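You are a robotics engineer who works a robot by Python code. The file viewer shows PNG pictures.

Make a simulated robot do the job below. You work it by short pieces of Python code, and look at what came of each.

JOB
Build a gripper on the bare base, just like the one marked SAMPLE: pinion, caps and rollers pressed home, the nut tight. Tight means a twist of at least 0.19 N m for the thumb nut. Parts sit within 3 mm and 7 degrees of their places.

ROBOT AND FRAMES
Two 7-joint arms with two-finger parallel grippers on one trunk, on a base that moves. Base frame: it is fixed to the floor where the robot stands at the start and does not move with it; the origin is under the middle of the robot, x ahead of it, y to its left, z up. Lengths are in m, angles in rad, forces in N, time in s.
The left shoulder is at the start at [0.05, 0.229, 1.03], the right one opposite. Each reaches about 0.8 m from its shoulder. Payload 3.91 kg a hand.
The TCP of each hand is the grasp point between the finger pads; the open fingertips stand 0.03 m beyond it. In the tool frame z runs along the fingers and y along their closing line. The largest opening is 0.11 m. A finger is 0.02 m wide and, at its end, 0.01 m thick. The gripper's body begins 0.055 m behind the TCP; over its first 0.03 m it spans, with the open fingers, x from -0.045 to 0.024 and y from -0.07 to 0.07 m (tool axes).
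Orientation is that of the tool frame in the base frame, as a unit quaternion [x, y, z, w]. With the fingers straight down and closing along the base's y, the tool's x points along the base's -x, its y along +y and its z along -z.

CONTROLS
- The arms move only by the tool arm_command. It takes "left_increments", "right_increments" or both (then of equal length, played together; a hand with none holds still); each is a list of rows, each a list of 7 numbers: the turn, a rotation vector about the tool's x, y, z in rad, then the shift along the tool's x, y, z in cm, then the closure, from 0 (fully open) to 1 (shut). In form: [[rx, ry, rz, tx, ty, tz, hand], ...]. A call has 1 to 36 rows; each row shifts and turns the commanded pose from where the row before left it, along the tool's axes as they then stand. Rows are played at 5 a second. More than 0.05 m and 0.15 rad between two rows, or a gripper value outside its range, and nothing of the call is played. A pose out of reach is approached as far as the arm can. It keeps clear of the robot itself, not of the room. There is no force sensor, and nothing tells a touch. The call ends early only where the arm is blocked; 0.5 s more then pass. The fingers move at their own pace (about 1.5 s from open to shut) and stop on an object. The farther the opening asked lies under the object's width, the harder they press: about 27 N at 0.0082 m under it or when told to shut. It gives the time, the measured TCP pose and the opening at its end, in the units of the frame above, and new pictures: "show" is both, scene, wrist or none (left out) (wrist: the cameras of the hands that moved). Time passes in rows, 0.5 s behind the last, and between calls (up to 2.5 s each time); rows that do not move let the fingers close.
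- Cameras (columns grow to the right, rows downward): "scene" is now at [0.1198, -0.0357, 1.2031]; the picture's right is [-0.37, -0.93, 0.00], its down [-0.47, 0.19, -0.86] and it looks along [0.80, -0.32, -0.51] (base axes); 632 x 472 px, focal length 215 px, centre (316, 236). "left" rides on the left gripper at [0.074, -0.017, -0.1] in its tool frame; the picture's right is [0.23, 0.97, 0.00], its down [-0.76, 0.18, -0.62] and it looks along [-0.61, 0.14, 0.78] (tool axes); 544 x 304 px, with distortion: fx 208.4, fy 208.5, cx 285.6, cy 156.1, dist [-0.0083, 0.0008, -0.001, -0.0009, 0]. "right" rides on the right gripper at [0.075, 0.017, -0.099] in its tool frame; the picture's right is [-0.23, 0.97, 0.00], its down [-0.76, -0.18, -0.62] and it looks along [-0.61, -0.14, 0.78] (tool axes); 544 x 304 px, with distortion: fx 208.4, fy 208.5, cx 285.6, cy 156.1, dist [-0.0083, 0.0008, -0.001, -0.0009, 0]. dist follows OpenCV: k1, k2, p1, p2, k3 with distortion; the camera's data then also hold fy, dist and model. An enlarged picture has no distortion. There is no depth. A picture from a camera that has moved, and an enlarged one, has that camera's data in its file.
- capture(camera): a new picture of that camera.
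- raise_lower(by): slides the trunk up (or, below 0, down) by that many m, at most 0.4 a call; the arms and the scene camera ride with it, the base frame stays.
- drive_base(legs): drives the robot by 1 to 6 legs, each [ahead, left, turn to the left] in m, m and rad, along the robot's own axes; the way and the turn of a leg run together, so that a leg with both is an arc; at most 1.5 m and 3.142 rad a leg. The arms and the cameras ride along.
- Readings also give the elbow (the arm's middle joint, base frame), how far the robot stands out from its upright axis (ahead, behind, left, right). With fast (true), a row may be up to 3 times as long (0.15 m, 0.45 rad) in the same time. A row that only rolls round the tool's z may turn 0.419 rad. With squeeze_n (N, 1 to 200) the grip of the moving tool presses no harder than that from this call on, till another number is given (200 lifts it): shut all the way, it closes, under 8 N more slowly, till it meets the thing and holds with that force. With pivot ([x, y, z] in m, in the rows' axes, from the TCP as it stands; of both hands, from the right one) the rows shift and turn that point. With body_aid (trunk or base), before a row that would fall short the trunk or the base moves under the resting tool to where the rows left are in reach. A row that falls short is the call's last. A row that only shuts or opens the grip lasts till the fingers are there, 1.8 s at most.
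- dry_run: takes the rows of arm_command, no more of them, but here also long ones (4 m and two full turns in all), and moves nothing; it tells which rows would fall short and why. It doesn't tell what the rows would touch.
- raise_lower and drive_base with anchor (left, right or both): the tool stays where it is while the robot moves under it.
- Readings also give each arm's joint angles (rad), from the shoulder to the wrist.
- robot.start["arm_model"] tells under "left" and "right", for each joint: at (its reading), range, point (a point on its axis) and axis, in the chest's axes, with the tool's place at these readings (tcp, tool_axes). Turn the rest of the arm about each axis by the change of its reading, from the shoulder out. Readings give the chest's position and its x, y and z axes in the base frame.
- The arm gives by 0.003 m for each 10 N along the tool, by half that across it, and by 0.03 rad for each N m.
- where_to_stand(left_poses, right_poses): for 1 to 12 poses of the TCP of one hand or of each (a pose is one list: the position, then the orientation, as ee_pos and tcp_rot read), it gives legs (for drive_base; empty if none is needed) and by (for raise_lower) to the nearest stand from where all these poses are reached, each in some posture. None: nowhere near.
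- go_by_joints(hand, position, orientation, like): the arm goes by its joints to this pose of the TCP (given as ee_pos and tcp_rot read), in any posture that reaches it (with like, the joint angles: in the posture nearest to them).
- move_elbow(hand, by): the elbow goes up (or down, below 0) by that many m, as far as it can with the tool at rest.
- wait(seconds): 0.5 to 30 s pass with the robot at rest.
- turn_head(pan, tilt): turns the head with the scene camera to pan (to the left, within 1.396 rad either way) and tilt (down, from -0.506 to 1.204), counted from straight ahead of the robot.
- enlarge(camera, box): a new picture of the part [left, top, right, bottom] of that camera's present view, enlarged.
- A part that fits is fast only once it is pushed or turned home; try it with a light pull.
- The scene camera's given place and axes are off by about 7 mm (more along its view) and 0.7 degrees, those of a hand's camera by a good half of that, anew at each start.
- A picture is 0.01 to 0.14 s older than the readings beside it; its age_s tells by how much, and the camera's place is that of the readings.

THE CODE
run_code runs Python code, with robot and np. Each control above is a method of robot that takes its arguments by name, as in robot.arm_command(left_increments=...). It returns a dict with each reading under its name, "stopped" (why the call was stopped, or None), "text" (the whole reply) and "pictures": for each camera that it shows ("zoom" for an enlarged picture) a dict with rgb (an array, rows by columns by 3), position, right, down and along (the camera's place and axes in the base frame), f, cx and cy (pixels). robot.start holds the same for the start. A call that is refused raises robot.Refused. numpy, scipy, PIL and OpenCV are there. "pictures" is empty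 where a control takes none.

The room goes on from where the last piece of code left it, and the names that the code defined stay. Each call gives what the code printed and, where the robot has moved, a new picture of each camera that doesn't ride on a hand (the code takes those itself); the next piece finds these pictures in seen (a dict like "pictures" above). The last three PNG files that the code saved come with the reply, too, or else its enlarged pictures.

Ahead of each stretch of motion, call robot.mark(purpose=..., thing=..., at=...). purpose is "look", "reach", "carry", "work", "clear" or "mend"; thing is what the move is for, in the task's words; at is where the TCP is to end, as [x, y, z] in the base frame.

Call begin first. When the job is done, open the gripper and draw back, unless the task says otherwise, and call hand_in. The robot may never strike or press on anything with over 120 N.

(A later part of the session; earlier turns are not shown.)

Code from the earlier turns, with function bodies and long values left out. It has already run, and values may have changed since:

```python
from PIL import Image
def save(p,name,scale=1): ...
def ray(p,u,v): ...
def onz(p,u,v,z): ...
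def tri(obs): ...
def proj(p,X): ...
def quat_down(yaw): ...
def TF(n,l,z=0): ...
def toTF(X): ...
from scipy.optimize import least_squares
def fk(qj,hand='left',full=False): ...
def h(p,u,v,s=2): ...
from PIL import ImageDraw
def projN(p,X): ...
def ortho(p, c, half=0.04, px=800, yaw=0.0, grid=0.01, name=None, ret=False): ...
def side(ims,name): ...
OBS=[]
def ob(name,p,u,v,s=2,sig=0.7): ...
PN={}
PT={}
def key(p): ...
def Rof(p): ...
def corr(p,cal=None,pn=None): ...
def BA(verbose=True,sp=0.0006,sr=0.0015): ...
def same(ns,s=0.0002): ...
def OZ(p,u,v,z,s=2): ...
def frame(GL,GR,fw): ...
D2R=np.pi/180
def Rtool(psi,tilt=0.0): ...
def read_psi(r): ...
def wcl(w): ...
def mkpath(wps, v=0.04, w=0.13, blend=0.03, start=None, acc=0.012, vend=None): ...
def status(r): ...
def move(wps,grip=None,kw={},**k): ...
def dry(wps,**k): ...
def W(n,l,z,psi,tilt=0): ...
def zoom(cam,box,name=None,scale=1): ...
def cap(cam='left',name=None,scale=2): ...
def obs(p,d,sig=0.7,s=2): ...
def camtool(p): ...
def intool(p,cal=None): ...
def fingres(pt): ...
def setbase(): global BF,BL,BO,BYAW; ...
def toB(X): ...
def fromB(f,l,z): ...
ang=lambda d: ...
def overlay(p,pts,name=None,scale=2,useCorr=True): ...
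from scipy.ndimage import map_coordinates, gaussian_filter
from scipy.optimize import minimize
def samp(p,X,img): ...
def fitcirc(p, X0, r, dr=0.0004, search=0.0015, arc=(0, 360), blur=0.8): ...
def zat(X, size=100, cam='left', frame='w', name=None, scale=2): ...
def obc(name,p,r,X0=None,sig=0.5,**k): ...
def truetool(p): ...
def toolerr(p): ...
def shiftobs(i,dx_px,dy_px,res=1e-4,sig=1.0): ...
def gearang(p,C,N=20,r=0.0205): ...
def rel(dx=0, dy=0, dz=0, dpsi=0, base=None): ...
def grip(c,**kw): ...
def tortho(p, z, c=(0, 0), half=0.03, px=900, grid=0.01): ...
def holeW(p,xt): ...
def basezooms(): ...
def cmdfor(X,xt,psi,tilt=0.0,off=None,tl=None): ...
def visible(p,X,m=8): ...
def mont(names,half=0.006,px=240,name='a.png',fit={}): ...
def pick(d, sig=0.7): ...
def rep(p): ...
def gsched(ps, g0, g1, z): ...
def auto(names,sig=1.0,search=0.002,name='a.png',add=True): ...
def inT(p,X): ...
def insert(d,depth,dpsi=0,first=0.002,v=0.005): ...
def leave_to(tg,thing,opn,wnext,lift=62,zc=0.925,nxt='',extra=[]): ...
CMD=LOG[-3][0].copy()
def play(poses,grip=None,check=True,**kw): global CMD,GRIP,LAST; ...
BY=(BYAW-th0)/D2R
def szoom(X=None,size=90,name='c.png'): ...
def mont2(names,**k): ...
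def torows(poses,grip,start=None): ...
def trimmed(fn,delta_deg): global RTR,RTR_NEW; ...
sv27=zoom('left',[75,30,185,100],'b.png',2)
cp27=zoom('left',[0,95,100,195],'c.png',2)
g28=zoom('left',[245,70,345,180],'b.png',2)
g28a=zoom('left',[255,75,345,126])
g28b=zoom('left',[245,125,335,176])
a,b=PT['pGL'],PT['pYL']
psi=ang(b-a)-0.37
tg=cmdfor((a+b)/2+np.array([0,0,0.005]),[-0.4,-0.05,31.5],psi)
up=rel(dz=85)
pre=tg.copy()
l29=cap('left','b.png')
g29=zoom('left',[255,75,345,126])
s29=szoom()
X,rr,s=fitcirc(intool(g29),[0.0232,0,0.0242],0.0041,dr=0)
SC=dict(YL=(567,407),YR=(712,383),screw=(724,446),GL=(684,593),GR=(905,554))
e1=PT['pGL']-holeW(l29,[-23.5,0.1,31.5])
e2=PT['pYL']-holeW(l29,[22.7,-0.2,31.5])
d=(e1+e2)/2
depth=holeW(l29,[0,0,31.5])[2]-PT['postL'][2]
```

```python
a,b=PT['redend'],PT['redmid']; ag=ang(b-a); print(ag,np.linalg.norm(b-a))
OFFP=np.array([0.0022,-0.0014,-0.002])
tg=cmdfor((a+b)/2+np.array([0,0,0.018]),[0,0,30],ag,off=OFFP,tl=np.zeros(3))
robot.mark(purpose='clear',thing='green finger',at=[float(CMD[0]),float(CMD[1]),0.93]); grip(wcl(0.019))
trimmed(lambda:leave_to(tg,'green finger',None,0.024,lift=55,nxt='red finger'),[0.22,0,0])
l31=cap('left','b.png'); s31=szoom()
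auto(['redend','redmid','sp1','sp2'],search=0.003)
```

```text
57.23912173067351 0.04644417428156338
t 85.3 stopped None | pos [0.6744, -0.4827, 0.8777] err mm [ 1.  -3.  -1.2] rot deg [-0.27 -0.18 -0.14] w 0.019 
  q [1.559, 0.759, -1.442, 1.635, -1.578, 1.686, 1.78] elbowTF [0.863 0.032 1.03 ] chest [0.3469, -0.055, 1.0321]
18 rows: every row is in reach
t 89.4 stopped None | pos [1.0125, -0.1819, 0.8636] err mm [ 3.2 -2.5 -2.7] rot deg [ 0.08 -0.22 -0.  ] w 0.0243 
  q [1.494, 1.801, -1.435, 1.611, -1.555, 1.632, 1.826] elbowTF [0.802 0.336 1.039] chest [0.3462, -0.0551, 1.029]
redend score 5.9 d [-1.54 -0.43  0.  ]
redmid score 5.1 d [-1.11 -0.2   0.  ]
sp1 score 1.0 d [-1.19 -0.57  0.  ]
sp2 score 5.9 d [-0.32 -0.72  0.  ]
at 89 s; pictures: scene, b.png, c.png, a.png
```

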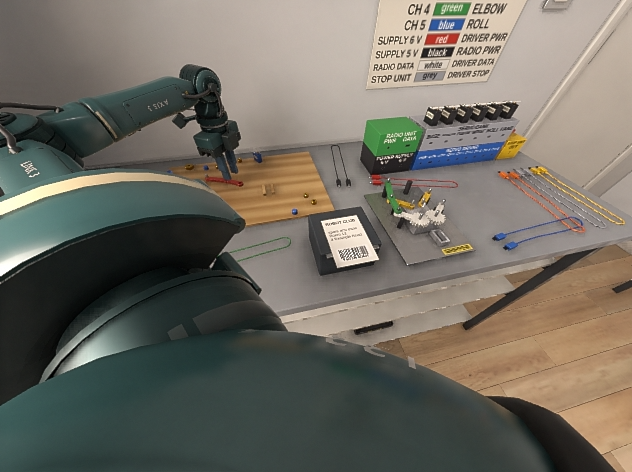

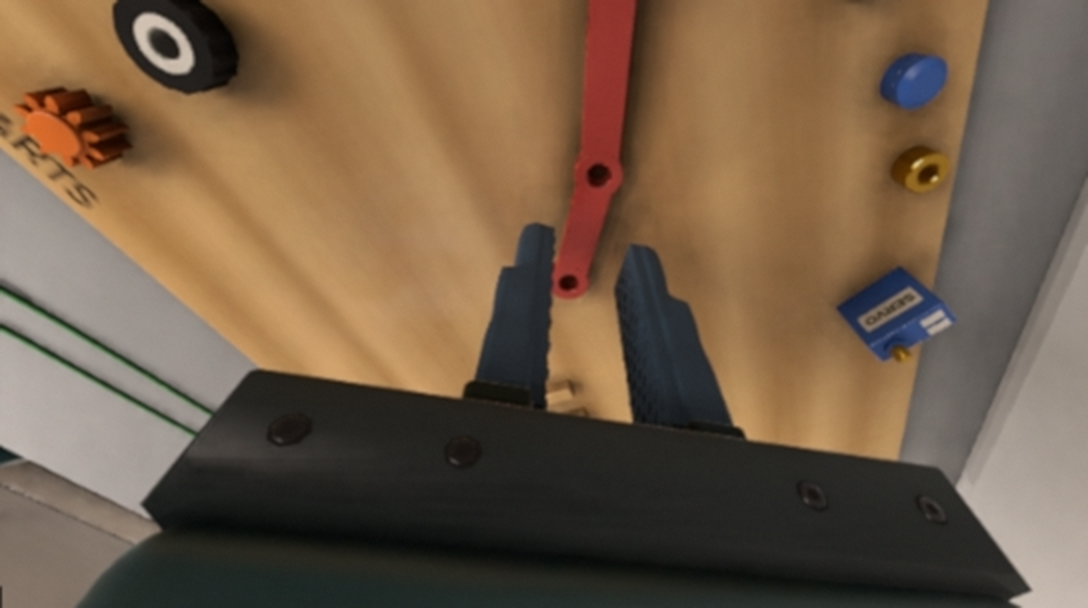

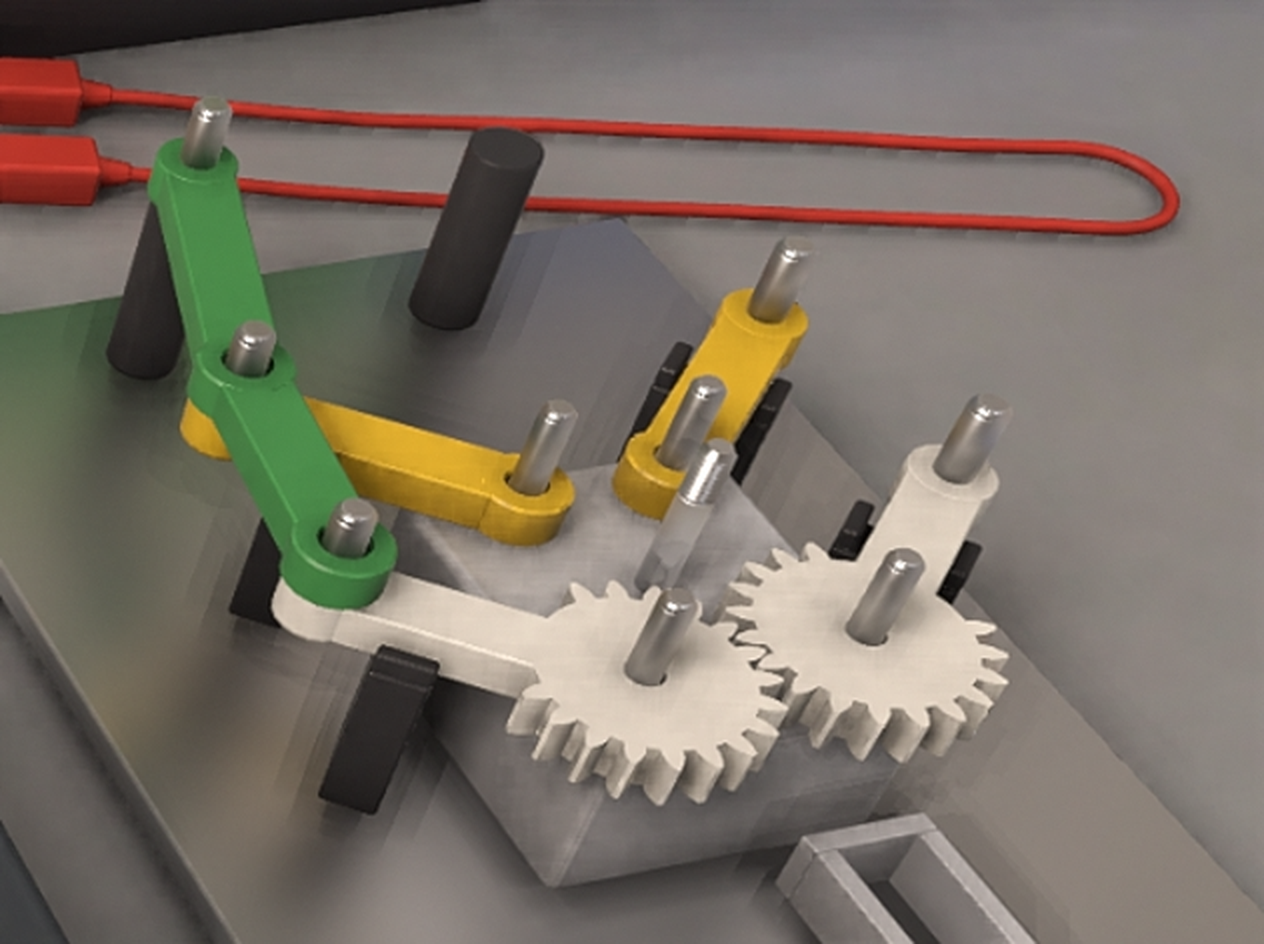

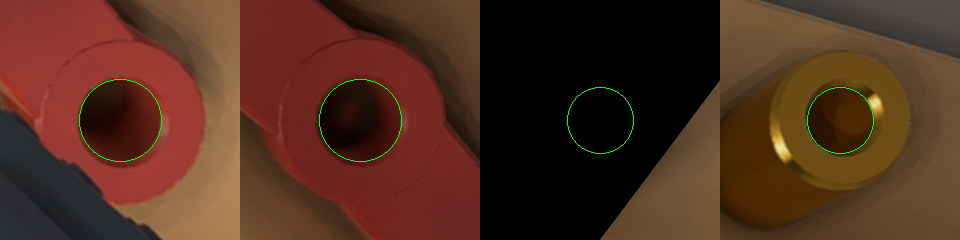

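```python
del OBS[-2]
auto(['roller2'],search=0.003)
sv31=zoom('left',[405,125,495,190],'b.png',2); pn31=zoom('left',[0,30,90,95])
sd=BA(False); rep(l31)
a,b=inT(l31,PT['redend']),inT(l31,PT['redmid']); print(a,b)
m=(a+b)/2; dpsi=-np.degrees(np.arctan2(b[1]-a[1],b[0]-a[0])); print(m,dpsi)
move([rel(m[0],m[1],-(m[2]-23.6),dpsi)],v=0.012,acc=0.005,vend=0.004)
grip(1.0,squeeze_n=15)
g32=zoom('left',[245,70,345,180]); g32a=zoom('left',[255,75,345,126]); g32b=zoom('left',[245,125,335,176])
X,rr,s=fitcirc(intool(g32a),[0.0232,0,0.0242],0.0041,dr=0); print(X*1000,rr,s)
side([tortho(g32,23.5,(0,0),0.04,800),tortho(g32b,23.5,(-23,0),0.016,800,grid=0.002)],'a.png')
```

```text
roller2 score 13.4 d [-1.44  1.27  0.  ]
toolerr [ 2.17 -2.   -1.7 ] [-0.05 -0.32  0.02] PN [ 0.44 -0.3  -1.19 -0.12 -0.89  1.24]
[-23.1454  -0.789   47.9779] [23.2328 -0.7695 48.1864]
[ 0.0437 -0.7792 48.0822] -0.024006427827958355
t 90.5 stopped None | pos [1.0097, -0.1816, 0.8389] err mm [ 0.9 -2.9 -2.9] rot deg [ 0.19 -0.18  0.02] w 0.0243 
  q [1.461, 1.806, -1.487, 1.62, -1.552, 1.546, 1.829] elbowTF [0.799 0.335 1.035] chest [0.3462, -0.0552, 1.029]
t 91.6 stopped None | pos [1.0096, -0.1817, 0.8389] err mm [ 0.8 -3.  -2.9] rot deg [ 0.08 -0.22  0.02] w 0.0121 
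  q [1.459, 1.806, -1.487, 1.62, -1.552, 1.546, 1.829] elbowTF [0.799 0.335 1.035] chest [0.3462, -0.0551, 1.029]
[24.2246  0.0886 24.2   ] 0.0041 4.776957743151464
at 92 s; pictures: scene, b.png, a.png
```

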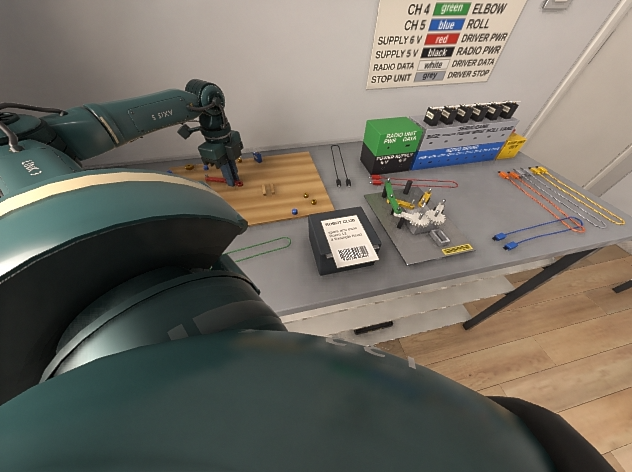

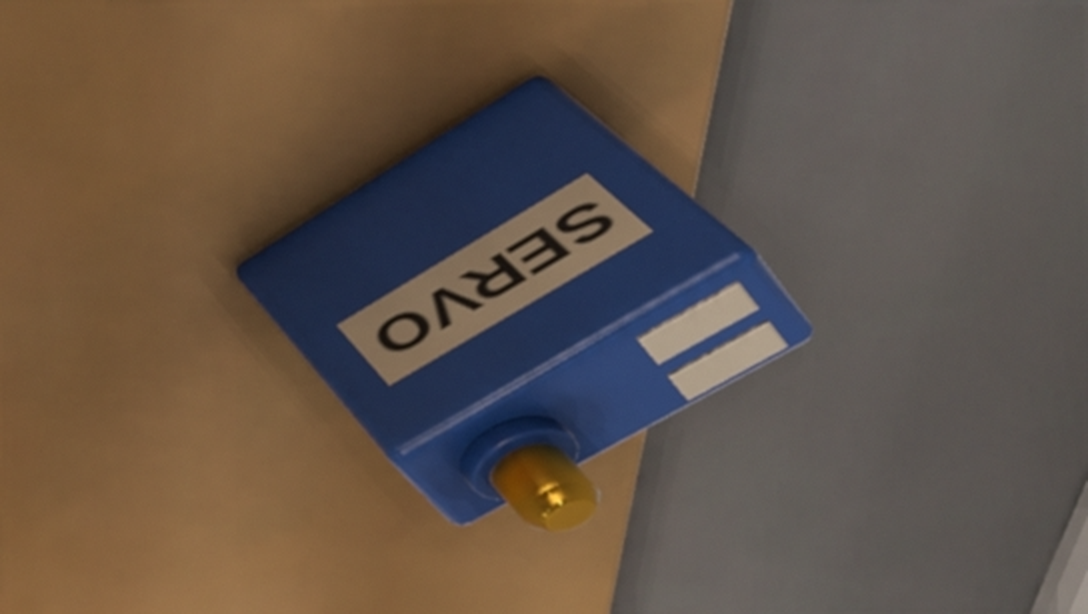

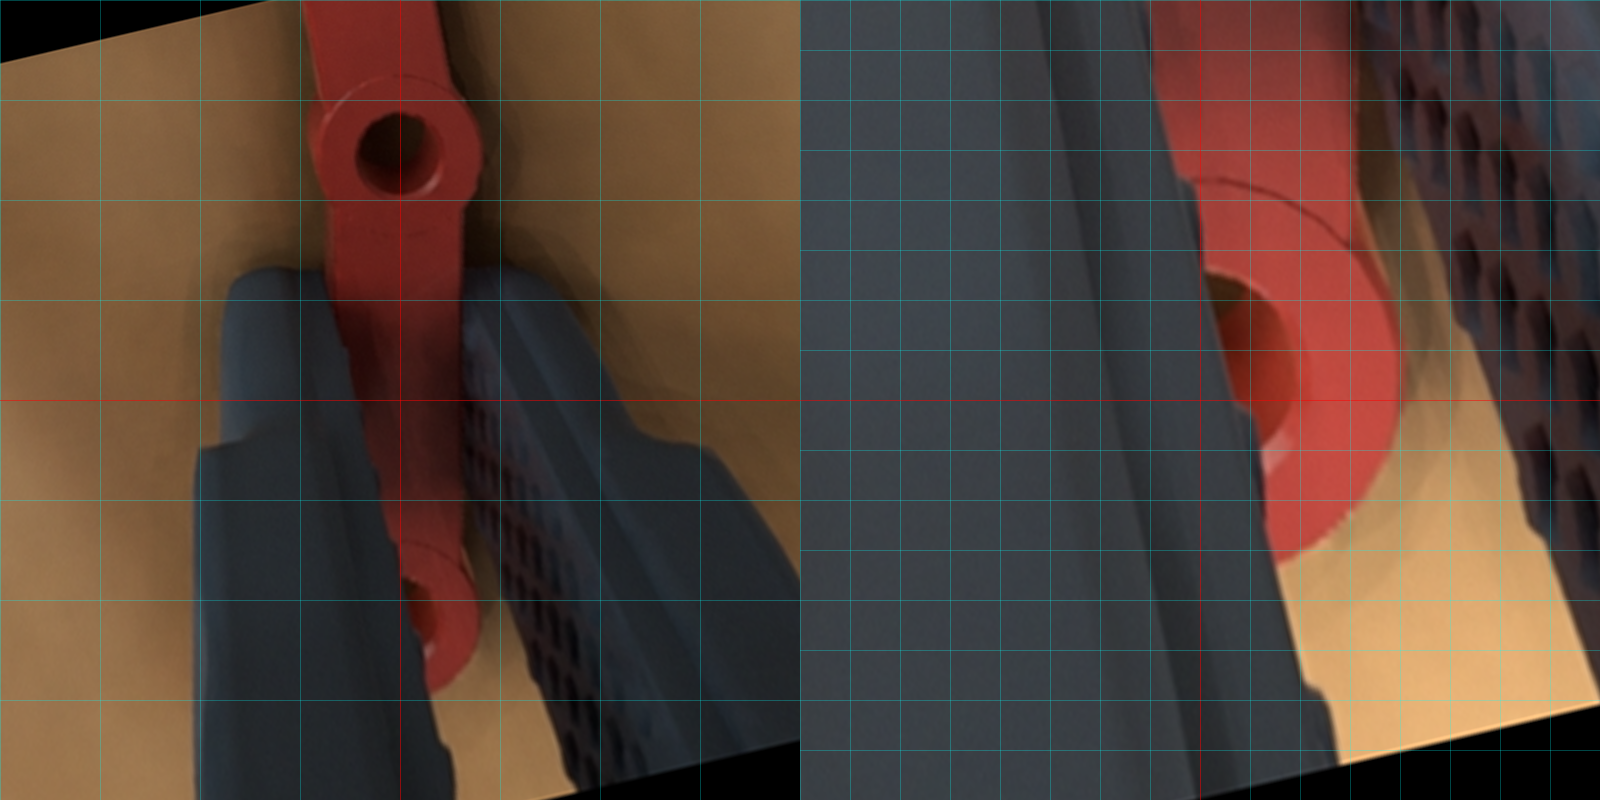

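```python
obs(sv31,dict(servoshaft=(567,514)),0.8)
OFFB=np.array([0.0020,-0.0024,-0.0008]); TILTB=np.array([-0.15,0.0,0])*D2R
a,b=PT['pGR'],PT['pYR']; psi=ang(b-a)+0.25; print(psi)
tg=cmdfor((a+b)/2+np.array([0,0,0.005]),[1.1,0,31.5],psi)
up=rel(dz=85); pre=tg.copy(); pre[2]=0.94
robot.mark(purpose='carry',thing='red finger',at=[float(tg[0]),float(tg[1]),0.878])
move([up,pre,tg],blend=0.03,vend=0.006)
l33=cap('left','b.png'); g33=zoom('left',[255,75,345,126]); s33=szoom()
mont2(['YL','YR','GL','GR','screw','pGL','pYL','h_nl'],half=0.009,px=300)
X,rr,s=fitcirc(intool(g33),[0.0242,0,0.0242],0.0041,dr=0); print(X*1000,rr,s)
```

```text
9.095996212723938
t 96.2 stopped None | pos [0.6414, -0.5904, 0.8977] err mm [ 1.  -4.9 -0.7] rot deg [ 0.11 -0.12  0.12] w 0.0121 
  q [1.621, 0.367, -1.464, 1.035, -1.595, 1.705, 1.845] elbowTF [ 0.801 -0.074  1.047] chest [0.347, -0.0538, 1.0322]
[24.2103  0.0259 24.2   ] 0.0041 6.7814003531521045
at 96 s; pictures: scene, b.png, c.png, a.png
```

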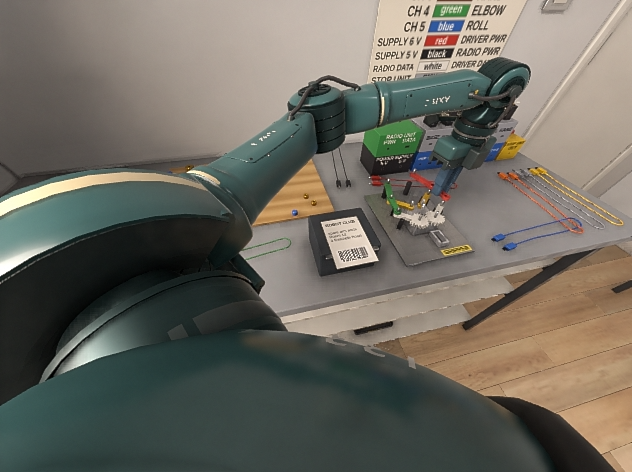

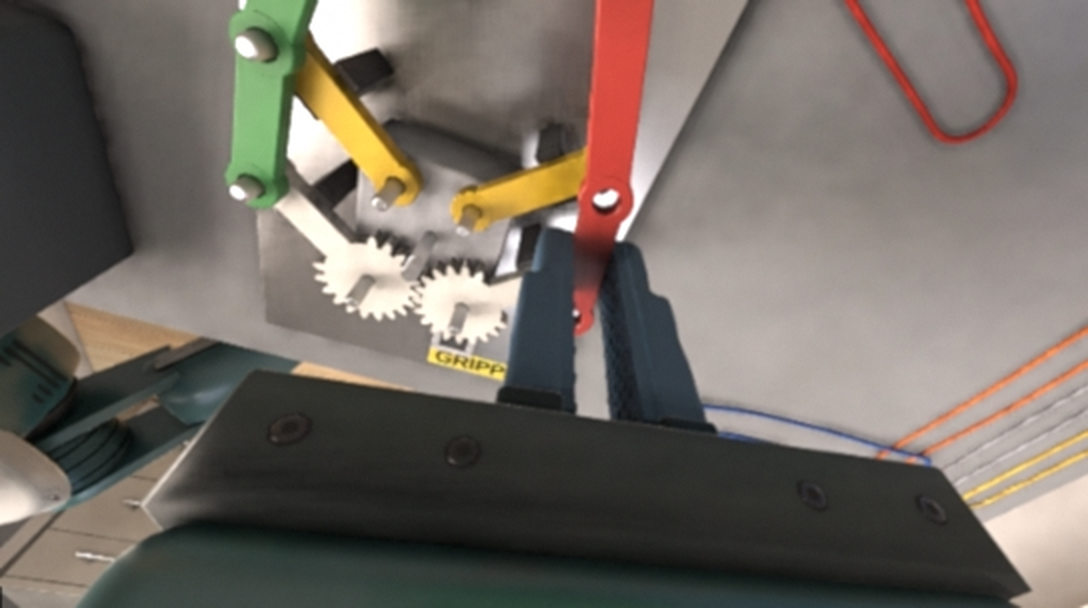

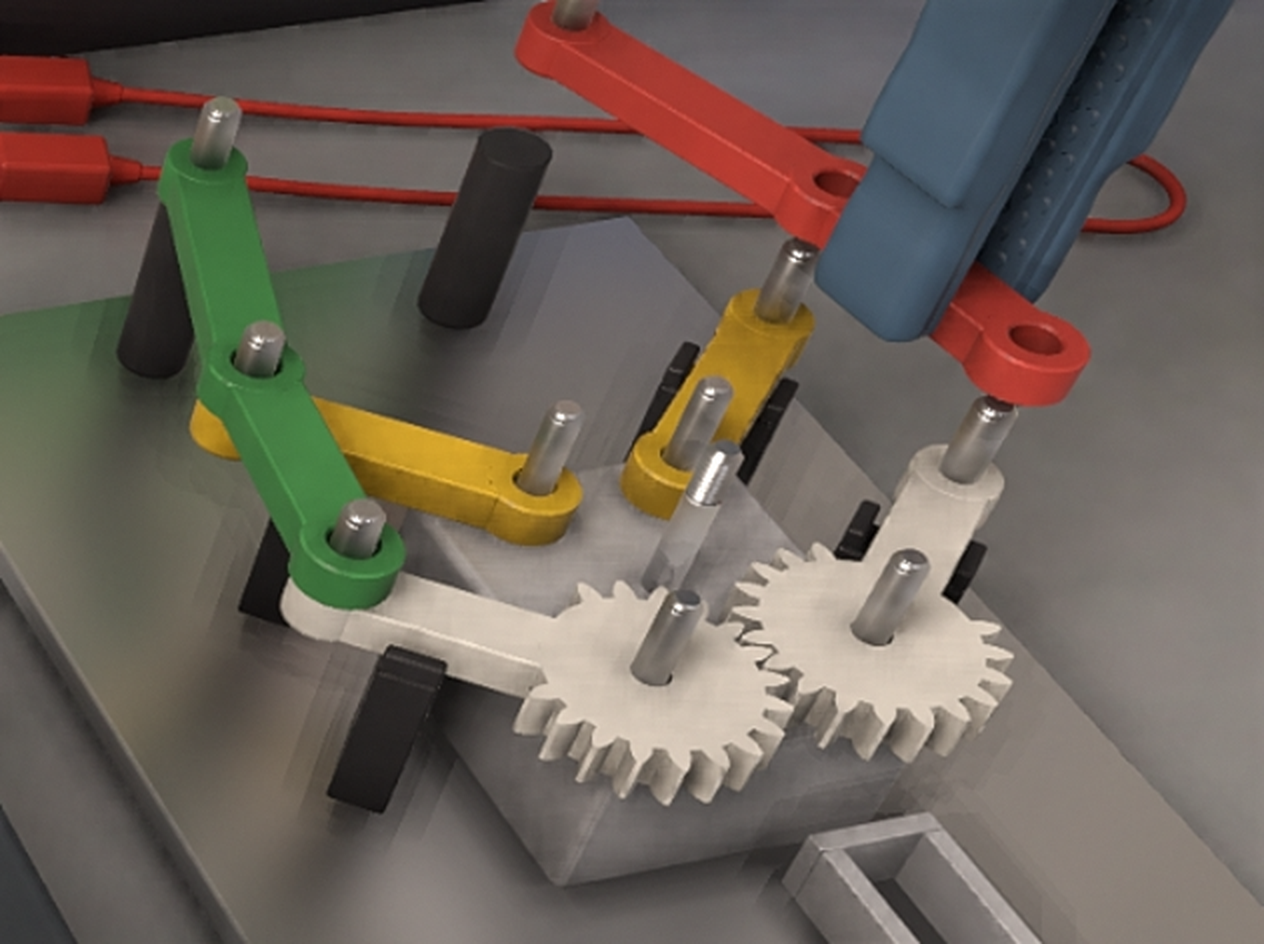

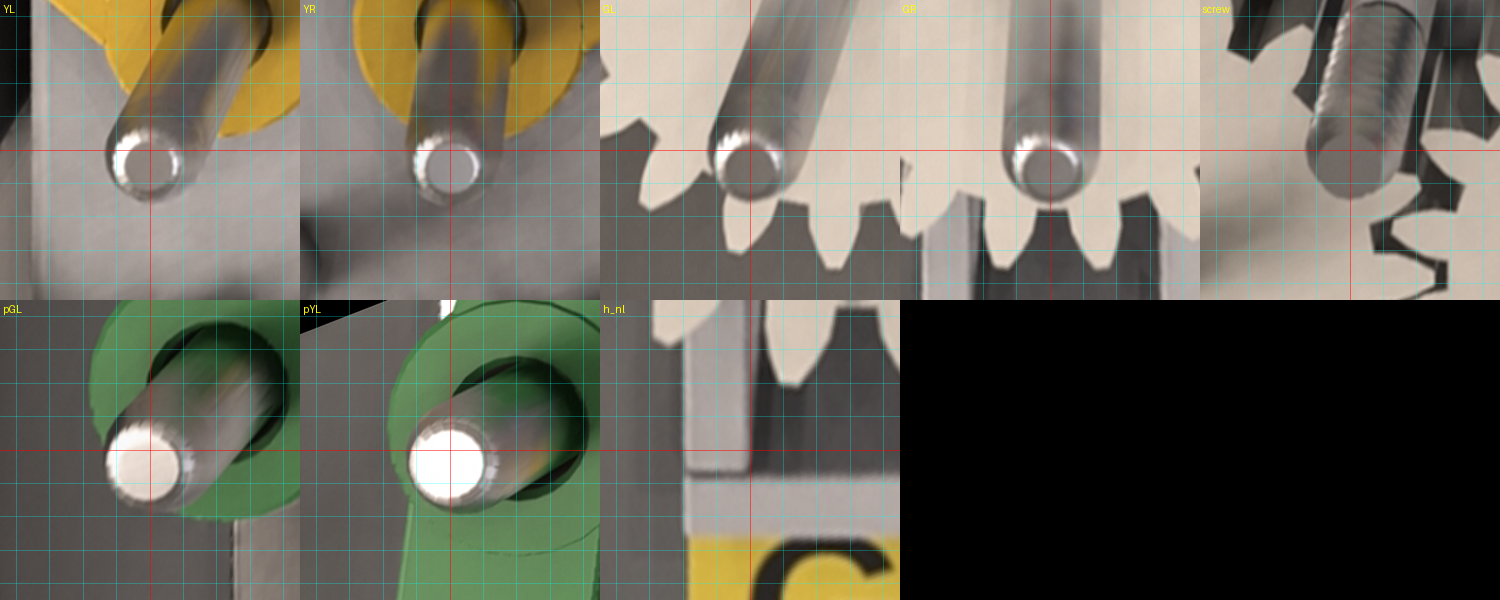

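```python
pick(dict(YL=(149,167),YR=(450,168),GL=(749,168),GR=(1049,170),screw=(1347,166),pGL=(146,466),pYL=(449,463),h_nl=(750,474)),0.6)
obs(s33,dict(YL=(568,409),YR=(715,385),screw=(727,450),GL=(686,597),GR=(911,558),postR=(515,150),pYL=(265,331),pGL=(365,510),pYR=(803,249)))
sd=BA(False); setbase(); rep(l33)
e1=PT['pGR']-holeW(l33,[-22.1,-0.1,31.5]); e2=PT['pYR']-holeW(l33,[24.3,0.1,31.5]); print(e1*1000,e2*1000)
print('scene check of end hole',toB(onz(*h(corr(s33),1035,339),holeW(l33,[-22.1,-0.1,23.5])[2])),toB(holeW(l33,[-22.1,-0.1,23.5])),toB(PT['pGR']),toB(PT['pYR']))
d=(e1+e2)/2; depth=holeW(l33,[0,0,31.5])[2]-PT['postL'][2]; print(d,depth)
if np.linalg.norm(d[:2])<0.0025:
    insert(d[:2],depth,first=min(0.003,-d[2]-0.0015))
    g34=zoom('left',[245,70,345,180],'a.png',2); s34=szoom()
```

```text
toolerr [ 1.89 -3.08 -0.56] [ 0.04 -0.19  0.  ] PN [ 0.52 -0.19 -0.23  0.41 -1.46  0.63]
[-0.3675  0.6436 -5.0686] [ 0.175   0.5876 -5.3209]
scene check of end hole [ 32.5415 -59.8412 874.2417] [ 32.2613 -59.4297 874.2417] [ 31.752  -58.9029 861.1731] [ 78.2556 -52.4794 861.0717]
[-0.0001  0.0006 -0.0052] 0.019938739370661485
t 98.1 stopped None | pos [0.6433, -0.5878, 0.8783] err mm [ 3.  -2.9 -0.1] rot deg [ 0.11 -0.12  0.12] w 0.0121 
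  q [1.59, 0.379, -1.475, 1.058, -1.607, 1.674, 1.855] elbowTF [ 0.804 -0.071  1.04 ] chest [0.347, -0.0539, 1.0322]
at 98 s; pictures: scene, a.png, c.png
```

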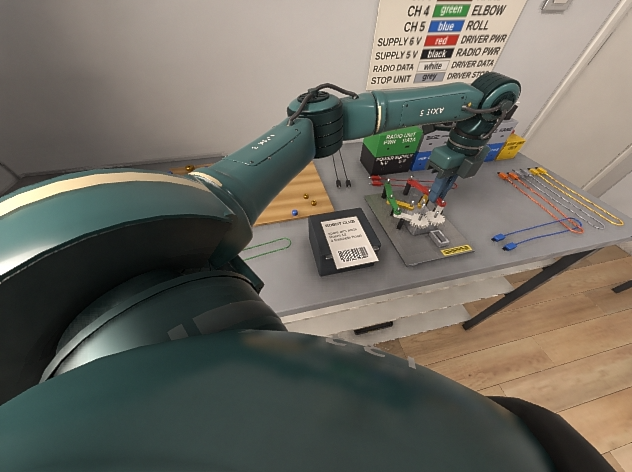

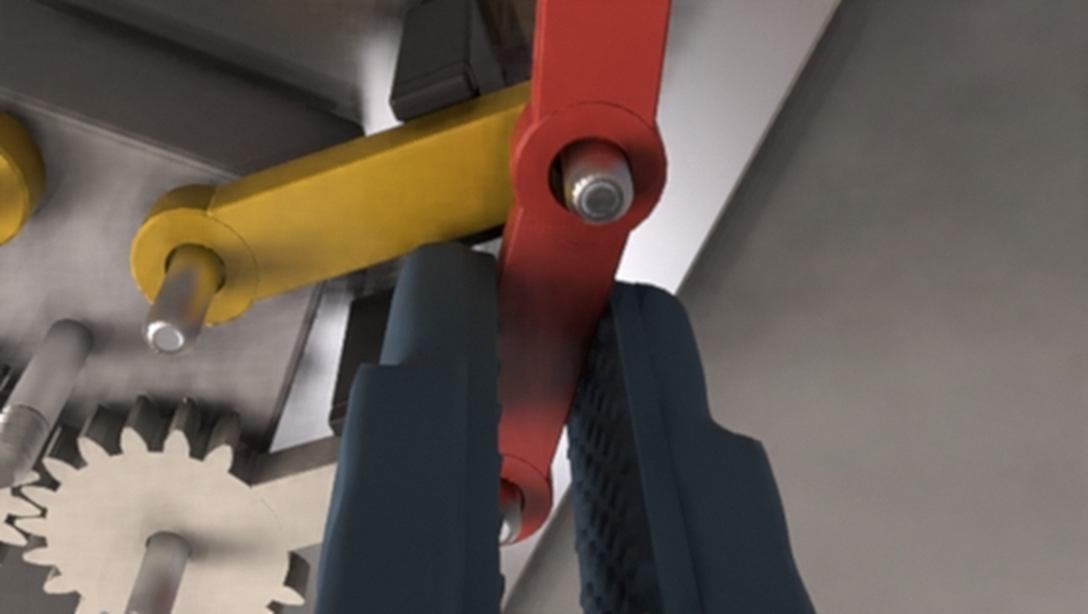

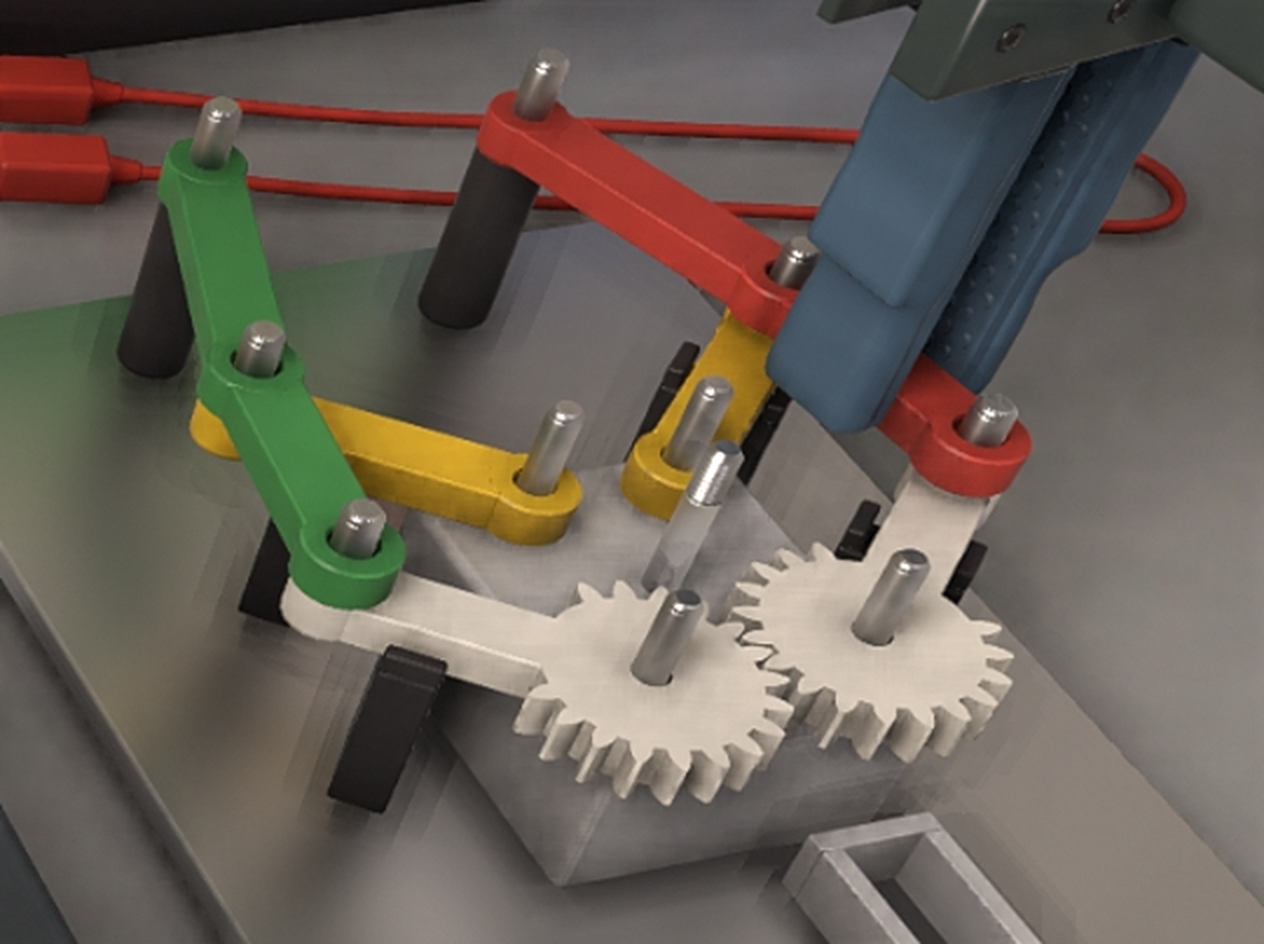

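```python
OFFP=np.array([0.0022,-0.0018,-0.0015])
tg=cmdfor(PT['sp4']+np.array([0,0,0.016]),[0,0,30],BY+25-90,off=OFFP,tl=np.zeros(3))
leave_to(tg,'red finger',0.019,0.025,lift=55,zc=0.925,nxt='spacer')
l35=cap('left','b.png'); s35=szoom()
auto(['sp4','sp3'],search=0.003)
sd=BA(False); rep(l35); print(inT(l35,PT['sp4']),PT['sp4'])
```

```text
t 98.6 stopped None | pos [0.6433, -0.5878, 0.8782] err mm [ 3.  -2.9 -0.2] rot deg [ 0.11 -0.12  0.12] w 0.0191 
  q [1.59, 0.379, -1.475, 1.058, -1.607, 1.674, 1.855] elbowTF [ 0.806 -0.07   1.038] chest [0.347, -0.0538, 1.0322]
17 rows: every row is in reach
t 102.4 stopped None | pos [0.8147, -0.3421, 0.8654] err mm [ 1.5 -2.7 -0.6] rot deg [-0.25  0.06 -0.04] w 0.0252 
  q [1.473, 1.363, -1.386, 1.943, -1.557, 1.658, 0.476] elbowTF [0.865 0.218 1.026] chest [0.347, -0.0539, 1.0322]
sp4 score 6.3 d [ 0.63 -0.55  0.  ]
sp3 score 6.0 d [-0.44 -0.73  0.  ]
toolerr [ 1.77 -1.89 -0.19] [-0.18  0.19 -0.17] PN [ 0.06 -0.06  1.15  0.33 -0.01  0.04]
[-0.1351 -0.7571 47.4339] [ 0.8156 -0.3412  0.8184]
at 102 s; pictures: scene, b.png, c.png, a.png
```

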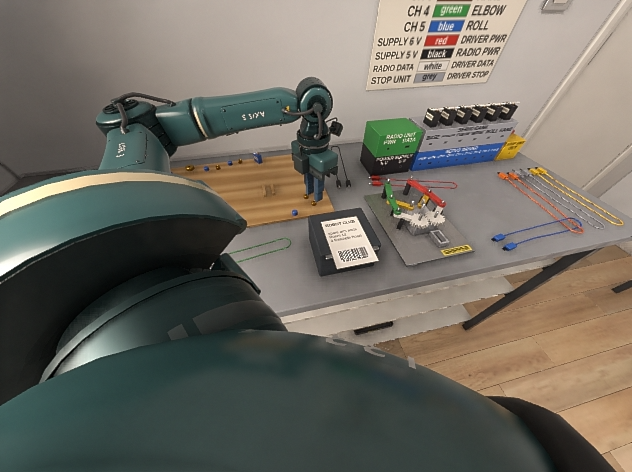

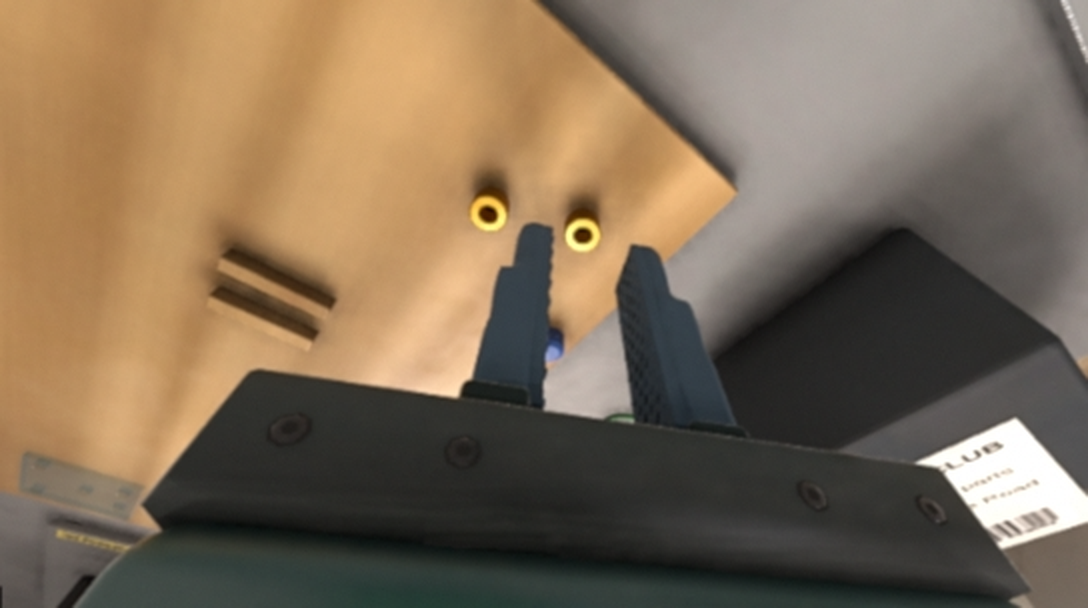

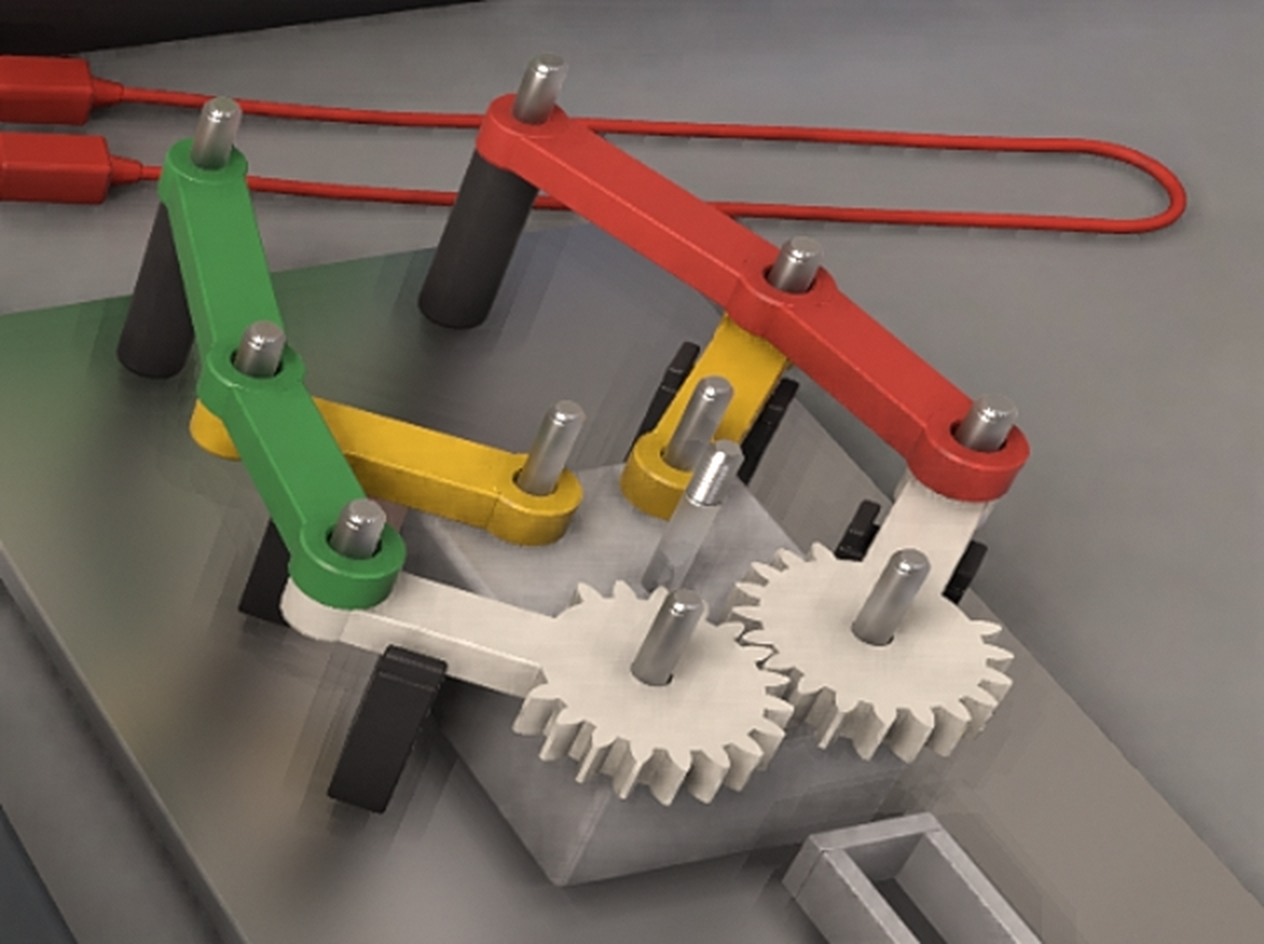

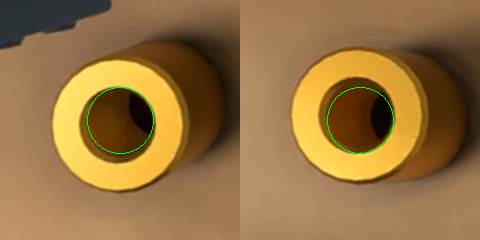

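```python
def fitrings(p,X0,rings,search=0.002,blur=0.8):
    # rings: list of (radius, dz in the frame's z, weight)
    img=gaussian_filter(p['rgb'].astype(float),(blur,blur,0)); X0=np.array(X0,float)
    a=np.linspace(0,2*np.pi,72,endpoint=False); e=np.stack([np.cos(a),np.sin(a),0*a],1); hh=max(0.00008,0.8*np.linalg.norm(X0-p['position'])/p['f'])
    def sc(V):
        V=np.atleast_2d(V); s=0
        for r,dz,w in rings:
            C=X0+np.c_[V,0*V[:,0]+dz]
            s=s+w*np.sqrt(np.linalg.norm(samp(p,C[:,None]+(r+hh)*e,img)-samp(p,C[:,None]+(r-hh)*e,img),axis=-1)).mean(-1)
        return s
    gx=np.arange(-search,search+1e-9,0.0001); V=np.array(np.meshgrid(gx,gx)).reshape(2,-1).T; v=V[sc(V).argmax()]
    o=minimize(lambda x:-sc(x/1000)[0],v*1000,method='Nelder-Mead',options=dict(xatol=0.003,initial_simplex=v*1000+np.r_[np.zeros((1,2)),np.eye(2)*0.06]))
    return X0+np.r_[o.x/1000,0],-o.fun
def drawr(im,rs,half,px):
    d=ImageDraw.Draw(im); k=px/2/half
    for r in rs: d.ellipse([px/2-r*k,px/2-r*k,px/2+r*k,px/2+r*k],outline=(0,255,0))
    return im
RINGS={'sp':[(0.0040,0,1),(0.00655,0,1)],'ca':[(0.0045,0,1)],'ro':[(0.0072,0,1)]}
def auto2(names,sig=0.8,search=0.0025,name='a.png'):
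    ims=[]
    for n in names:
        p=zat(PT[n],90); pc=corr(p); R_=RINGS[n[:2]]; X,s=fitrings(pc,PT[n],R_,search)
        OBS.append((n,p,*projN(pc,X),sig)); print(n,'score %.1f'%s,'d',np.round((X-PT[n])*1000,2))
        ims.append(drawr(ortho(pc,X,0.01,300,0,grid=0),[r[0] for r in R_],0.01,300))
    side(ims,name)
def inhand(kind,ztop,x0=(0,0),name='a.png',half=0.012):
    p=zat(np.array([x0[0],x0[1],ztop])/1000,90,frame='t'); X,s=fitrings(intool(p),np.array([x0[0],x0[1],ztop])/1000,RINGS[kind],0.0025)
    print('in hand',np.round(X*1000,2),'score %.1f'%s); im=drawr(tortho(p,ztop,X[:2]*1000,half,500,grid=0),[r[0] for r in RINGS[kind]],half,500)
    side([im,Image.fromarray(p['rgb']).resize((886,500))],name); return X*1000,p
del OBS[-2:]
auto2(['sp4','sp3'],name='b.png'); sd=BA(False); rep(l35); m=inT(l35,PT['sp4']); print(m)
move([rel(m[0],m[1],-(m[2]-21.7))],v=0.012,acc=0.005,vend=0.004)
grip(1.0,squeeze_n=12)
Xs,_=inhand('sp',21.7)
```

```text
sp4 score 18.0 d [-0.13  0.02  0.  ]
sp3 score 16.4 d [ 0.26 -0.08  0.  ]
toolerr [ 1.64 -1.53 -0.91] [-0.18  0.19 -0.16] PN [-0.06  0.29  0.42  0.45  0.    0.17]
[ 0.2383 -0.7262 46.6537]
t 103.6 stopped None | pos [0.8159, -0.3426, 0.8402] err mm [ 1.9 -3.  -0.8] rot deg [-0.25  0.06 -0.04] w 0.0252 
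  q [1.422, 1.367, -1.41, 1.939, -1.593, 1.592, 0.469] elbowTF [0.865 0.214 1.023] chest [0.347, -0.0538, 1.0322]
t 104.8 stopped None | pos [0.8159, -0.3425, 0.8402] err mm [ 1.9 -2.9 -0.8] rot deg [-0.16 -0.01 -0.04] w 0.0125 
  q [1.422, 1.367, -1.41, 1.941, -1.595, 1.592, 0.469] elbowTF [0.865 0.214 1.023] chest [0.347, -0.0539, 1.0322]
in hand [-0.42 -0.11 21.7 ] score 14.4
at 105 s; pictures: scene, b.png, a.png
```

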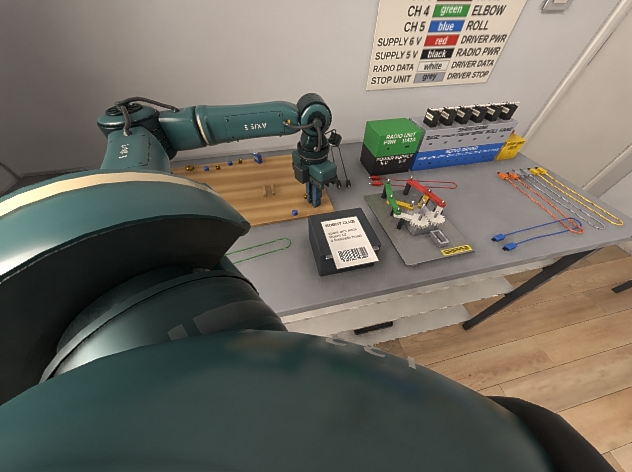

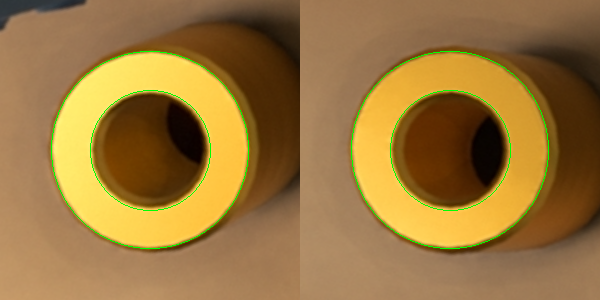

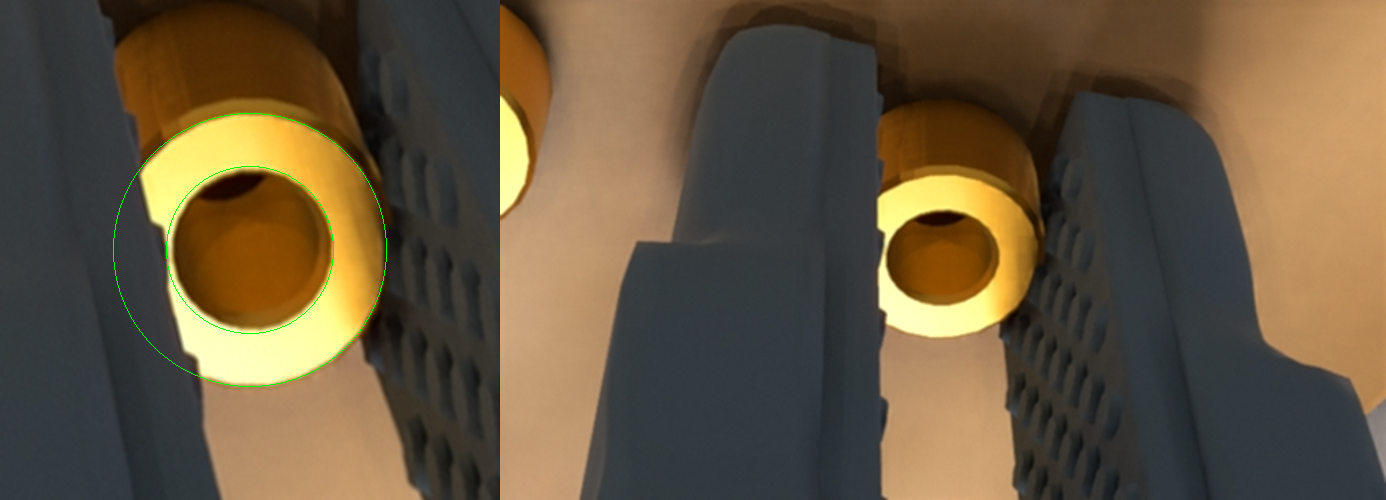

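```python
PR=dict(GL=1.55,GR=1.55,YL=1.55,YR=1.55,screw=1.98,pGL=2.12,pGR=2.12,pYL=2.12,pYR=2.12,tL=2.12,tR=2.12)
def ringmap(pc,X0,rings,gx):
    img=gaussian_filter(pc['rgb'].astype(float),(0.8,0.8,0)); a=np.linspace(0,2*np.pi,48,endpoint=False); e=np.stack([np.cos(a),np.sin(a),0*a],1)
    hh=max(0.00008,0.8*np.linalg.norm(X0-pc['position'])/pc['f']); V=np.array(np.meshgrid(gx,gx,indexing='ij')).reshape(2,-1).T; s=0
    for r in rings:
        C=X0+np.c_[V,0*V[:,0]]; s=s+np.sqrt(np.linalg.norm(samp(pc,C[:,None]+(r+hh)*e,img)-samp(pc,C[:,None]+(r-hh)*e,img),axis=-1)).mean(-1)
    return s.reshape(len(gx),len(gx))
def posefit(obsl,p0):
    def f(x):
        return np.concatenate([(projN(corr(p,pn=x),PT[n])-[u,v])/s for n,p,u,v,s in obsl]+[x/np.r_[[0.0008]*3,[0.002]*3]])
    s=least_squares(f,np.zeros(6),x_scale=1e-3,loss='soft_l1'); PN[key(p0)]=s.x; return f(s.x)[:-6].reshape(-1,2)
def locate(names,name='a.png',minsc=3.5,add=True):
    base=cap('left'); PN.pop(key(base),None); names=[n for n in names if visible(base,PT[n],14)]
    gx=np.arange(-0.003,0.00301,0.0001); Z={n:zat(PT[n],90) for n in names}
    M={n:ringmap(corr(Z[n]),PT[n],[PR[n]/1000],gx) for n in names}
    from scipy.ndimage import maximum_filter
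    tot=sum(gaussian_filter(maximum_filter(M[n]-np.median(M[n]),5),1) for n in names); i,j=np.unravel_index(tot.argmax(),tot.shape); d0=np.array([gx[i],gx[j],0])
    ol=[]
    for n in names:
        pc=corr(Z[n]); X,s=fitrings(pc,PT[n]+d0,[(PR[n]/1000,0,1)],0.0005)
        if s>minsc: ol.append((n,Z[n],*projN(pc,X),0.8))
    res=posefit(ol,base); ok=[o for o,r_ in zip(ol,res) if np.linalg.norm(r_)<2.5]
    if len(ok)<len(ol) and len(ok)>=3: res=posefit(ok,base); ol=ok
    print('used',[o[0] for o in ol],'of',len(names),'res',np.round(np.linalg.norm(res,axis=1),1)); rep(base)
    if add: OBS.extend(ol)
    ims=[]
    for n in names:
        im=drawr(ortho(corr(Z[n]),PT[n],0.005,200,BYAW,grid=0),[PR[n]/1000],0.005,200); ImageDraw.Draw(im).text((3,3),n,fill=(255,0,255)); ims.append(im)
    side(ims,name); return base
def carry(tg,thing,lift=85,zc=0.935,zend=None):
    up=rel(dz=lift); pre=tg.copy(); pre[2]=zc
    robot.mark(purpose='carry',thing=thing,at=[float(tg[0]),float(tg[1]),float(tg[2] if zend is None else zend)])
    move([up,pre,tg],blend=0.03,vend=0.006)
OFFB=np.array([0.0020,-0.0026,-0.0007]); TILTB=np.array([-0.05,-0.05,0])*D2R
HX=[Xs[0],Xs[1],31.7]
carry(cmdfor(PT['YR']+np.array([0,0,0.004]),HX,BY+25-90),'spacer',lift=80,zend=0.878)
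l36=locate(['YL','GL','GR','screw','pGL','pYL','pGR','pYR']); save(l36,'b.png',2); s36=szoom()
print((PT['YR']-holeW(l36,HX))*1000)
```

```text
t 108.0 stopped None | pos [0.6463, -0.5451, 0.8986] err mm [ 1.8 -1.7 -0.3] rot deg [ 0.   -0.   -0.04] w 0.0124 
  q [1.597, 0.517, -1.421, 1.312, -1.592, 1.735, 0.695] elbowTF [ 0.831 -0.038  1.042] chest [0.3469, -0.0545, 1.0297]
used ['screw', 'pYL', 'pGR', 'pYR'] of 8 res [1.1 0.8 0.2 0.6]
toolerr [ 1.74 -2.16  0.28] [-0.13  0.11 -0.07] PN [ 0.33 -1.07  0.2  -1.08  0.63  0.63]
[ 0.3475 -0.3971 -4.9758]
at 108 s; pictures: scene, a.png, b.png, c.png
```

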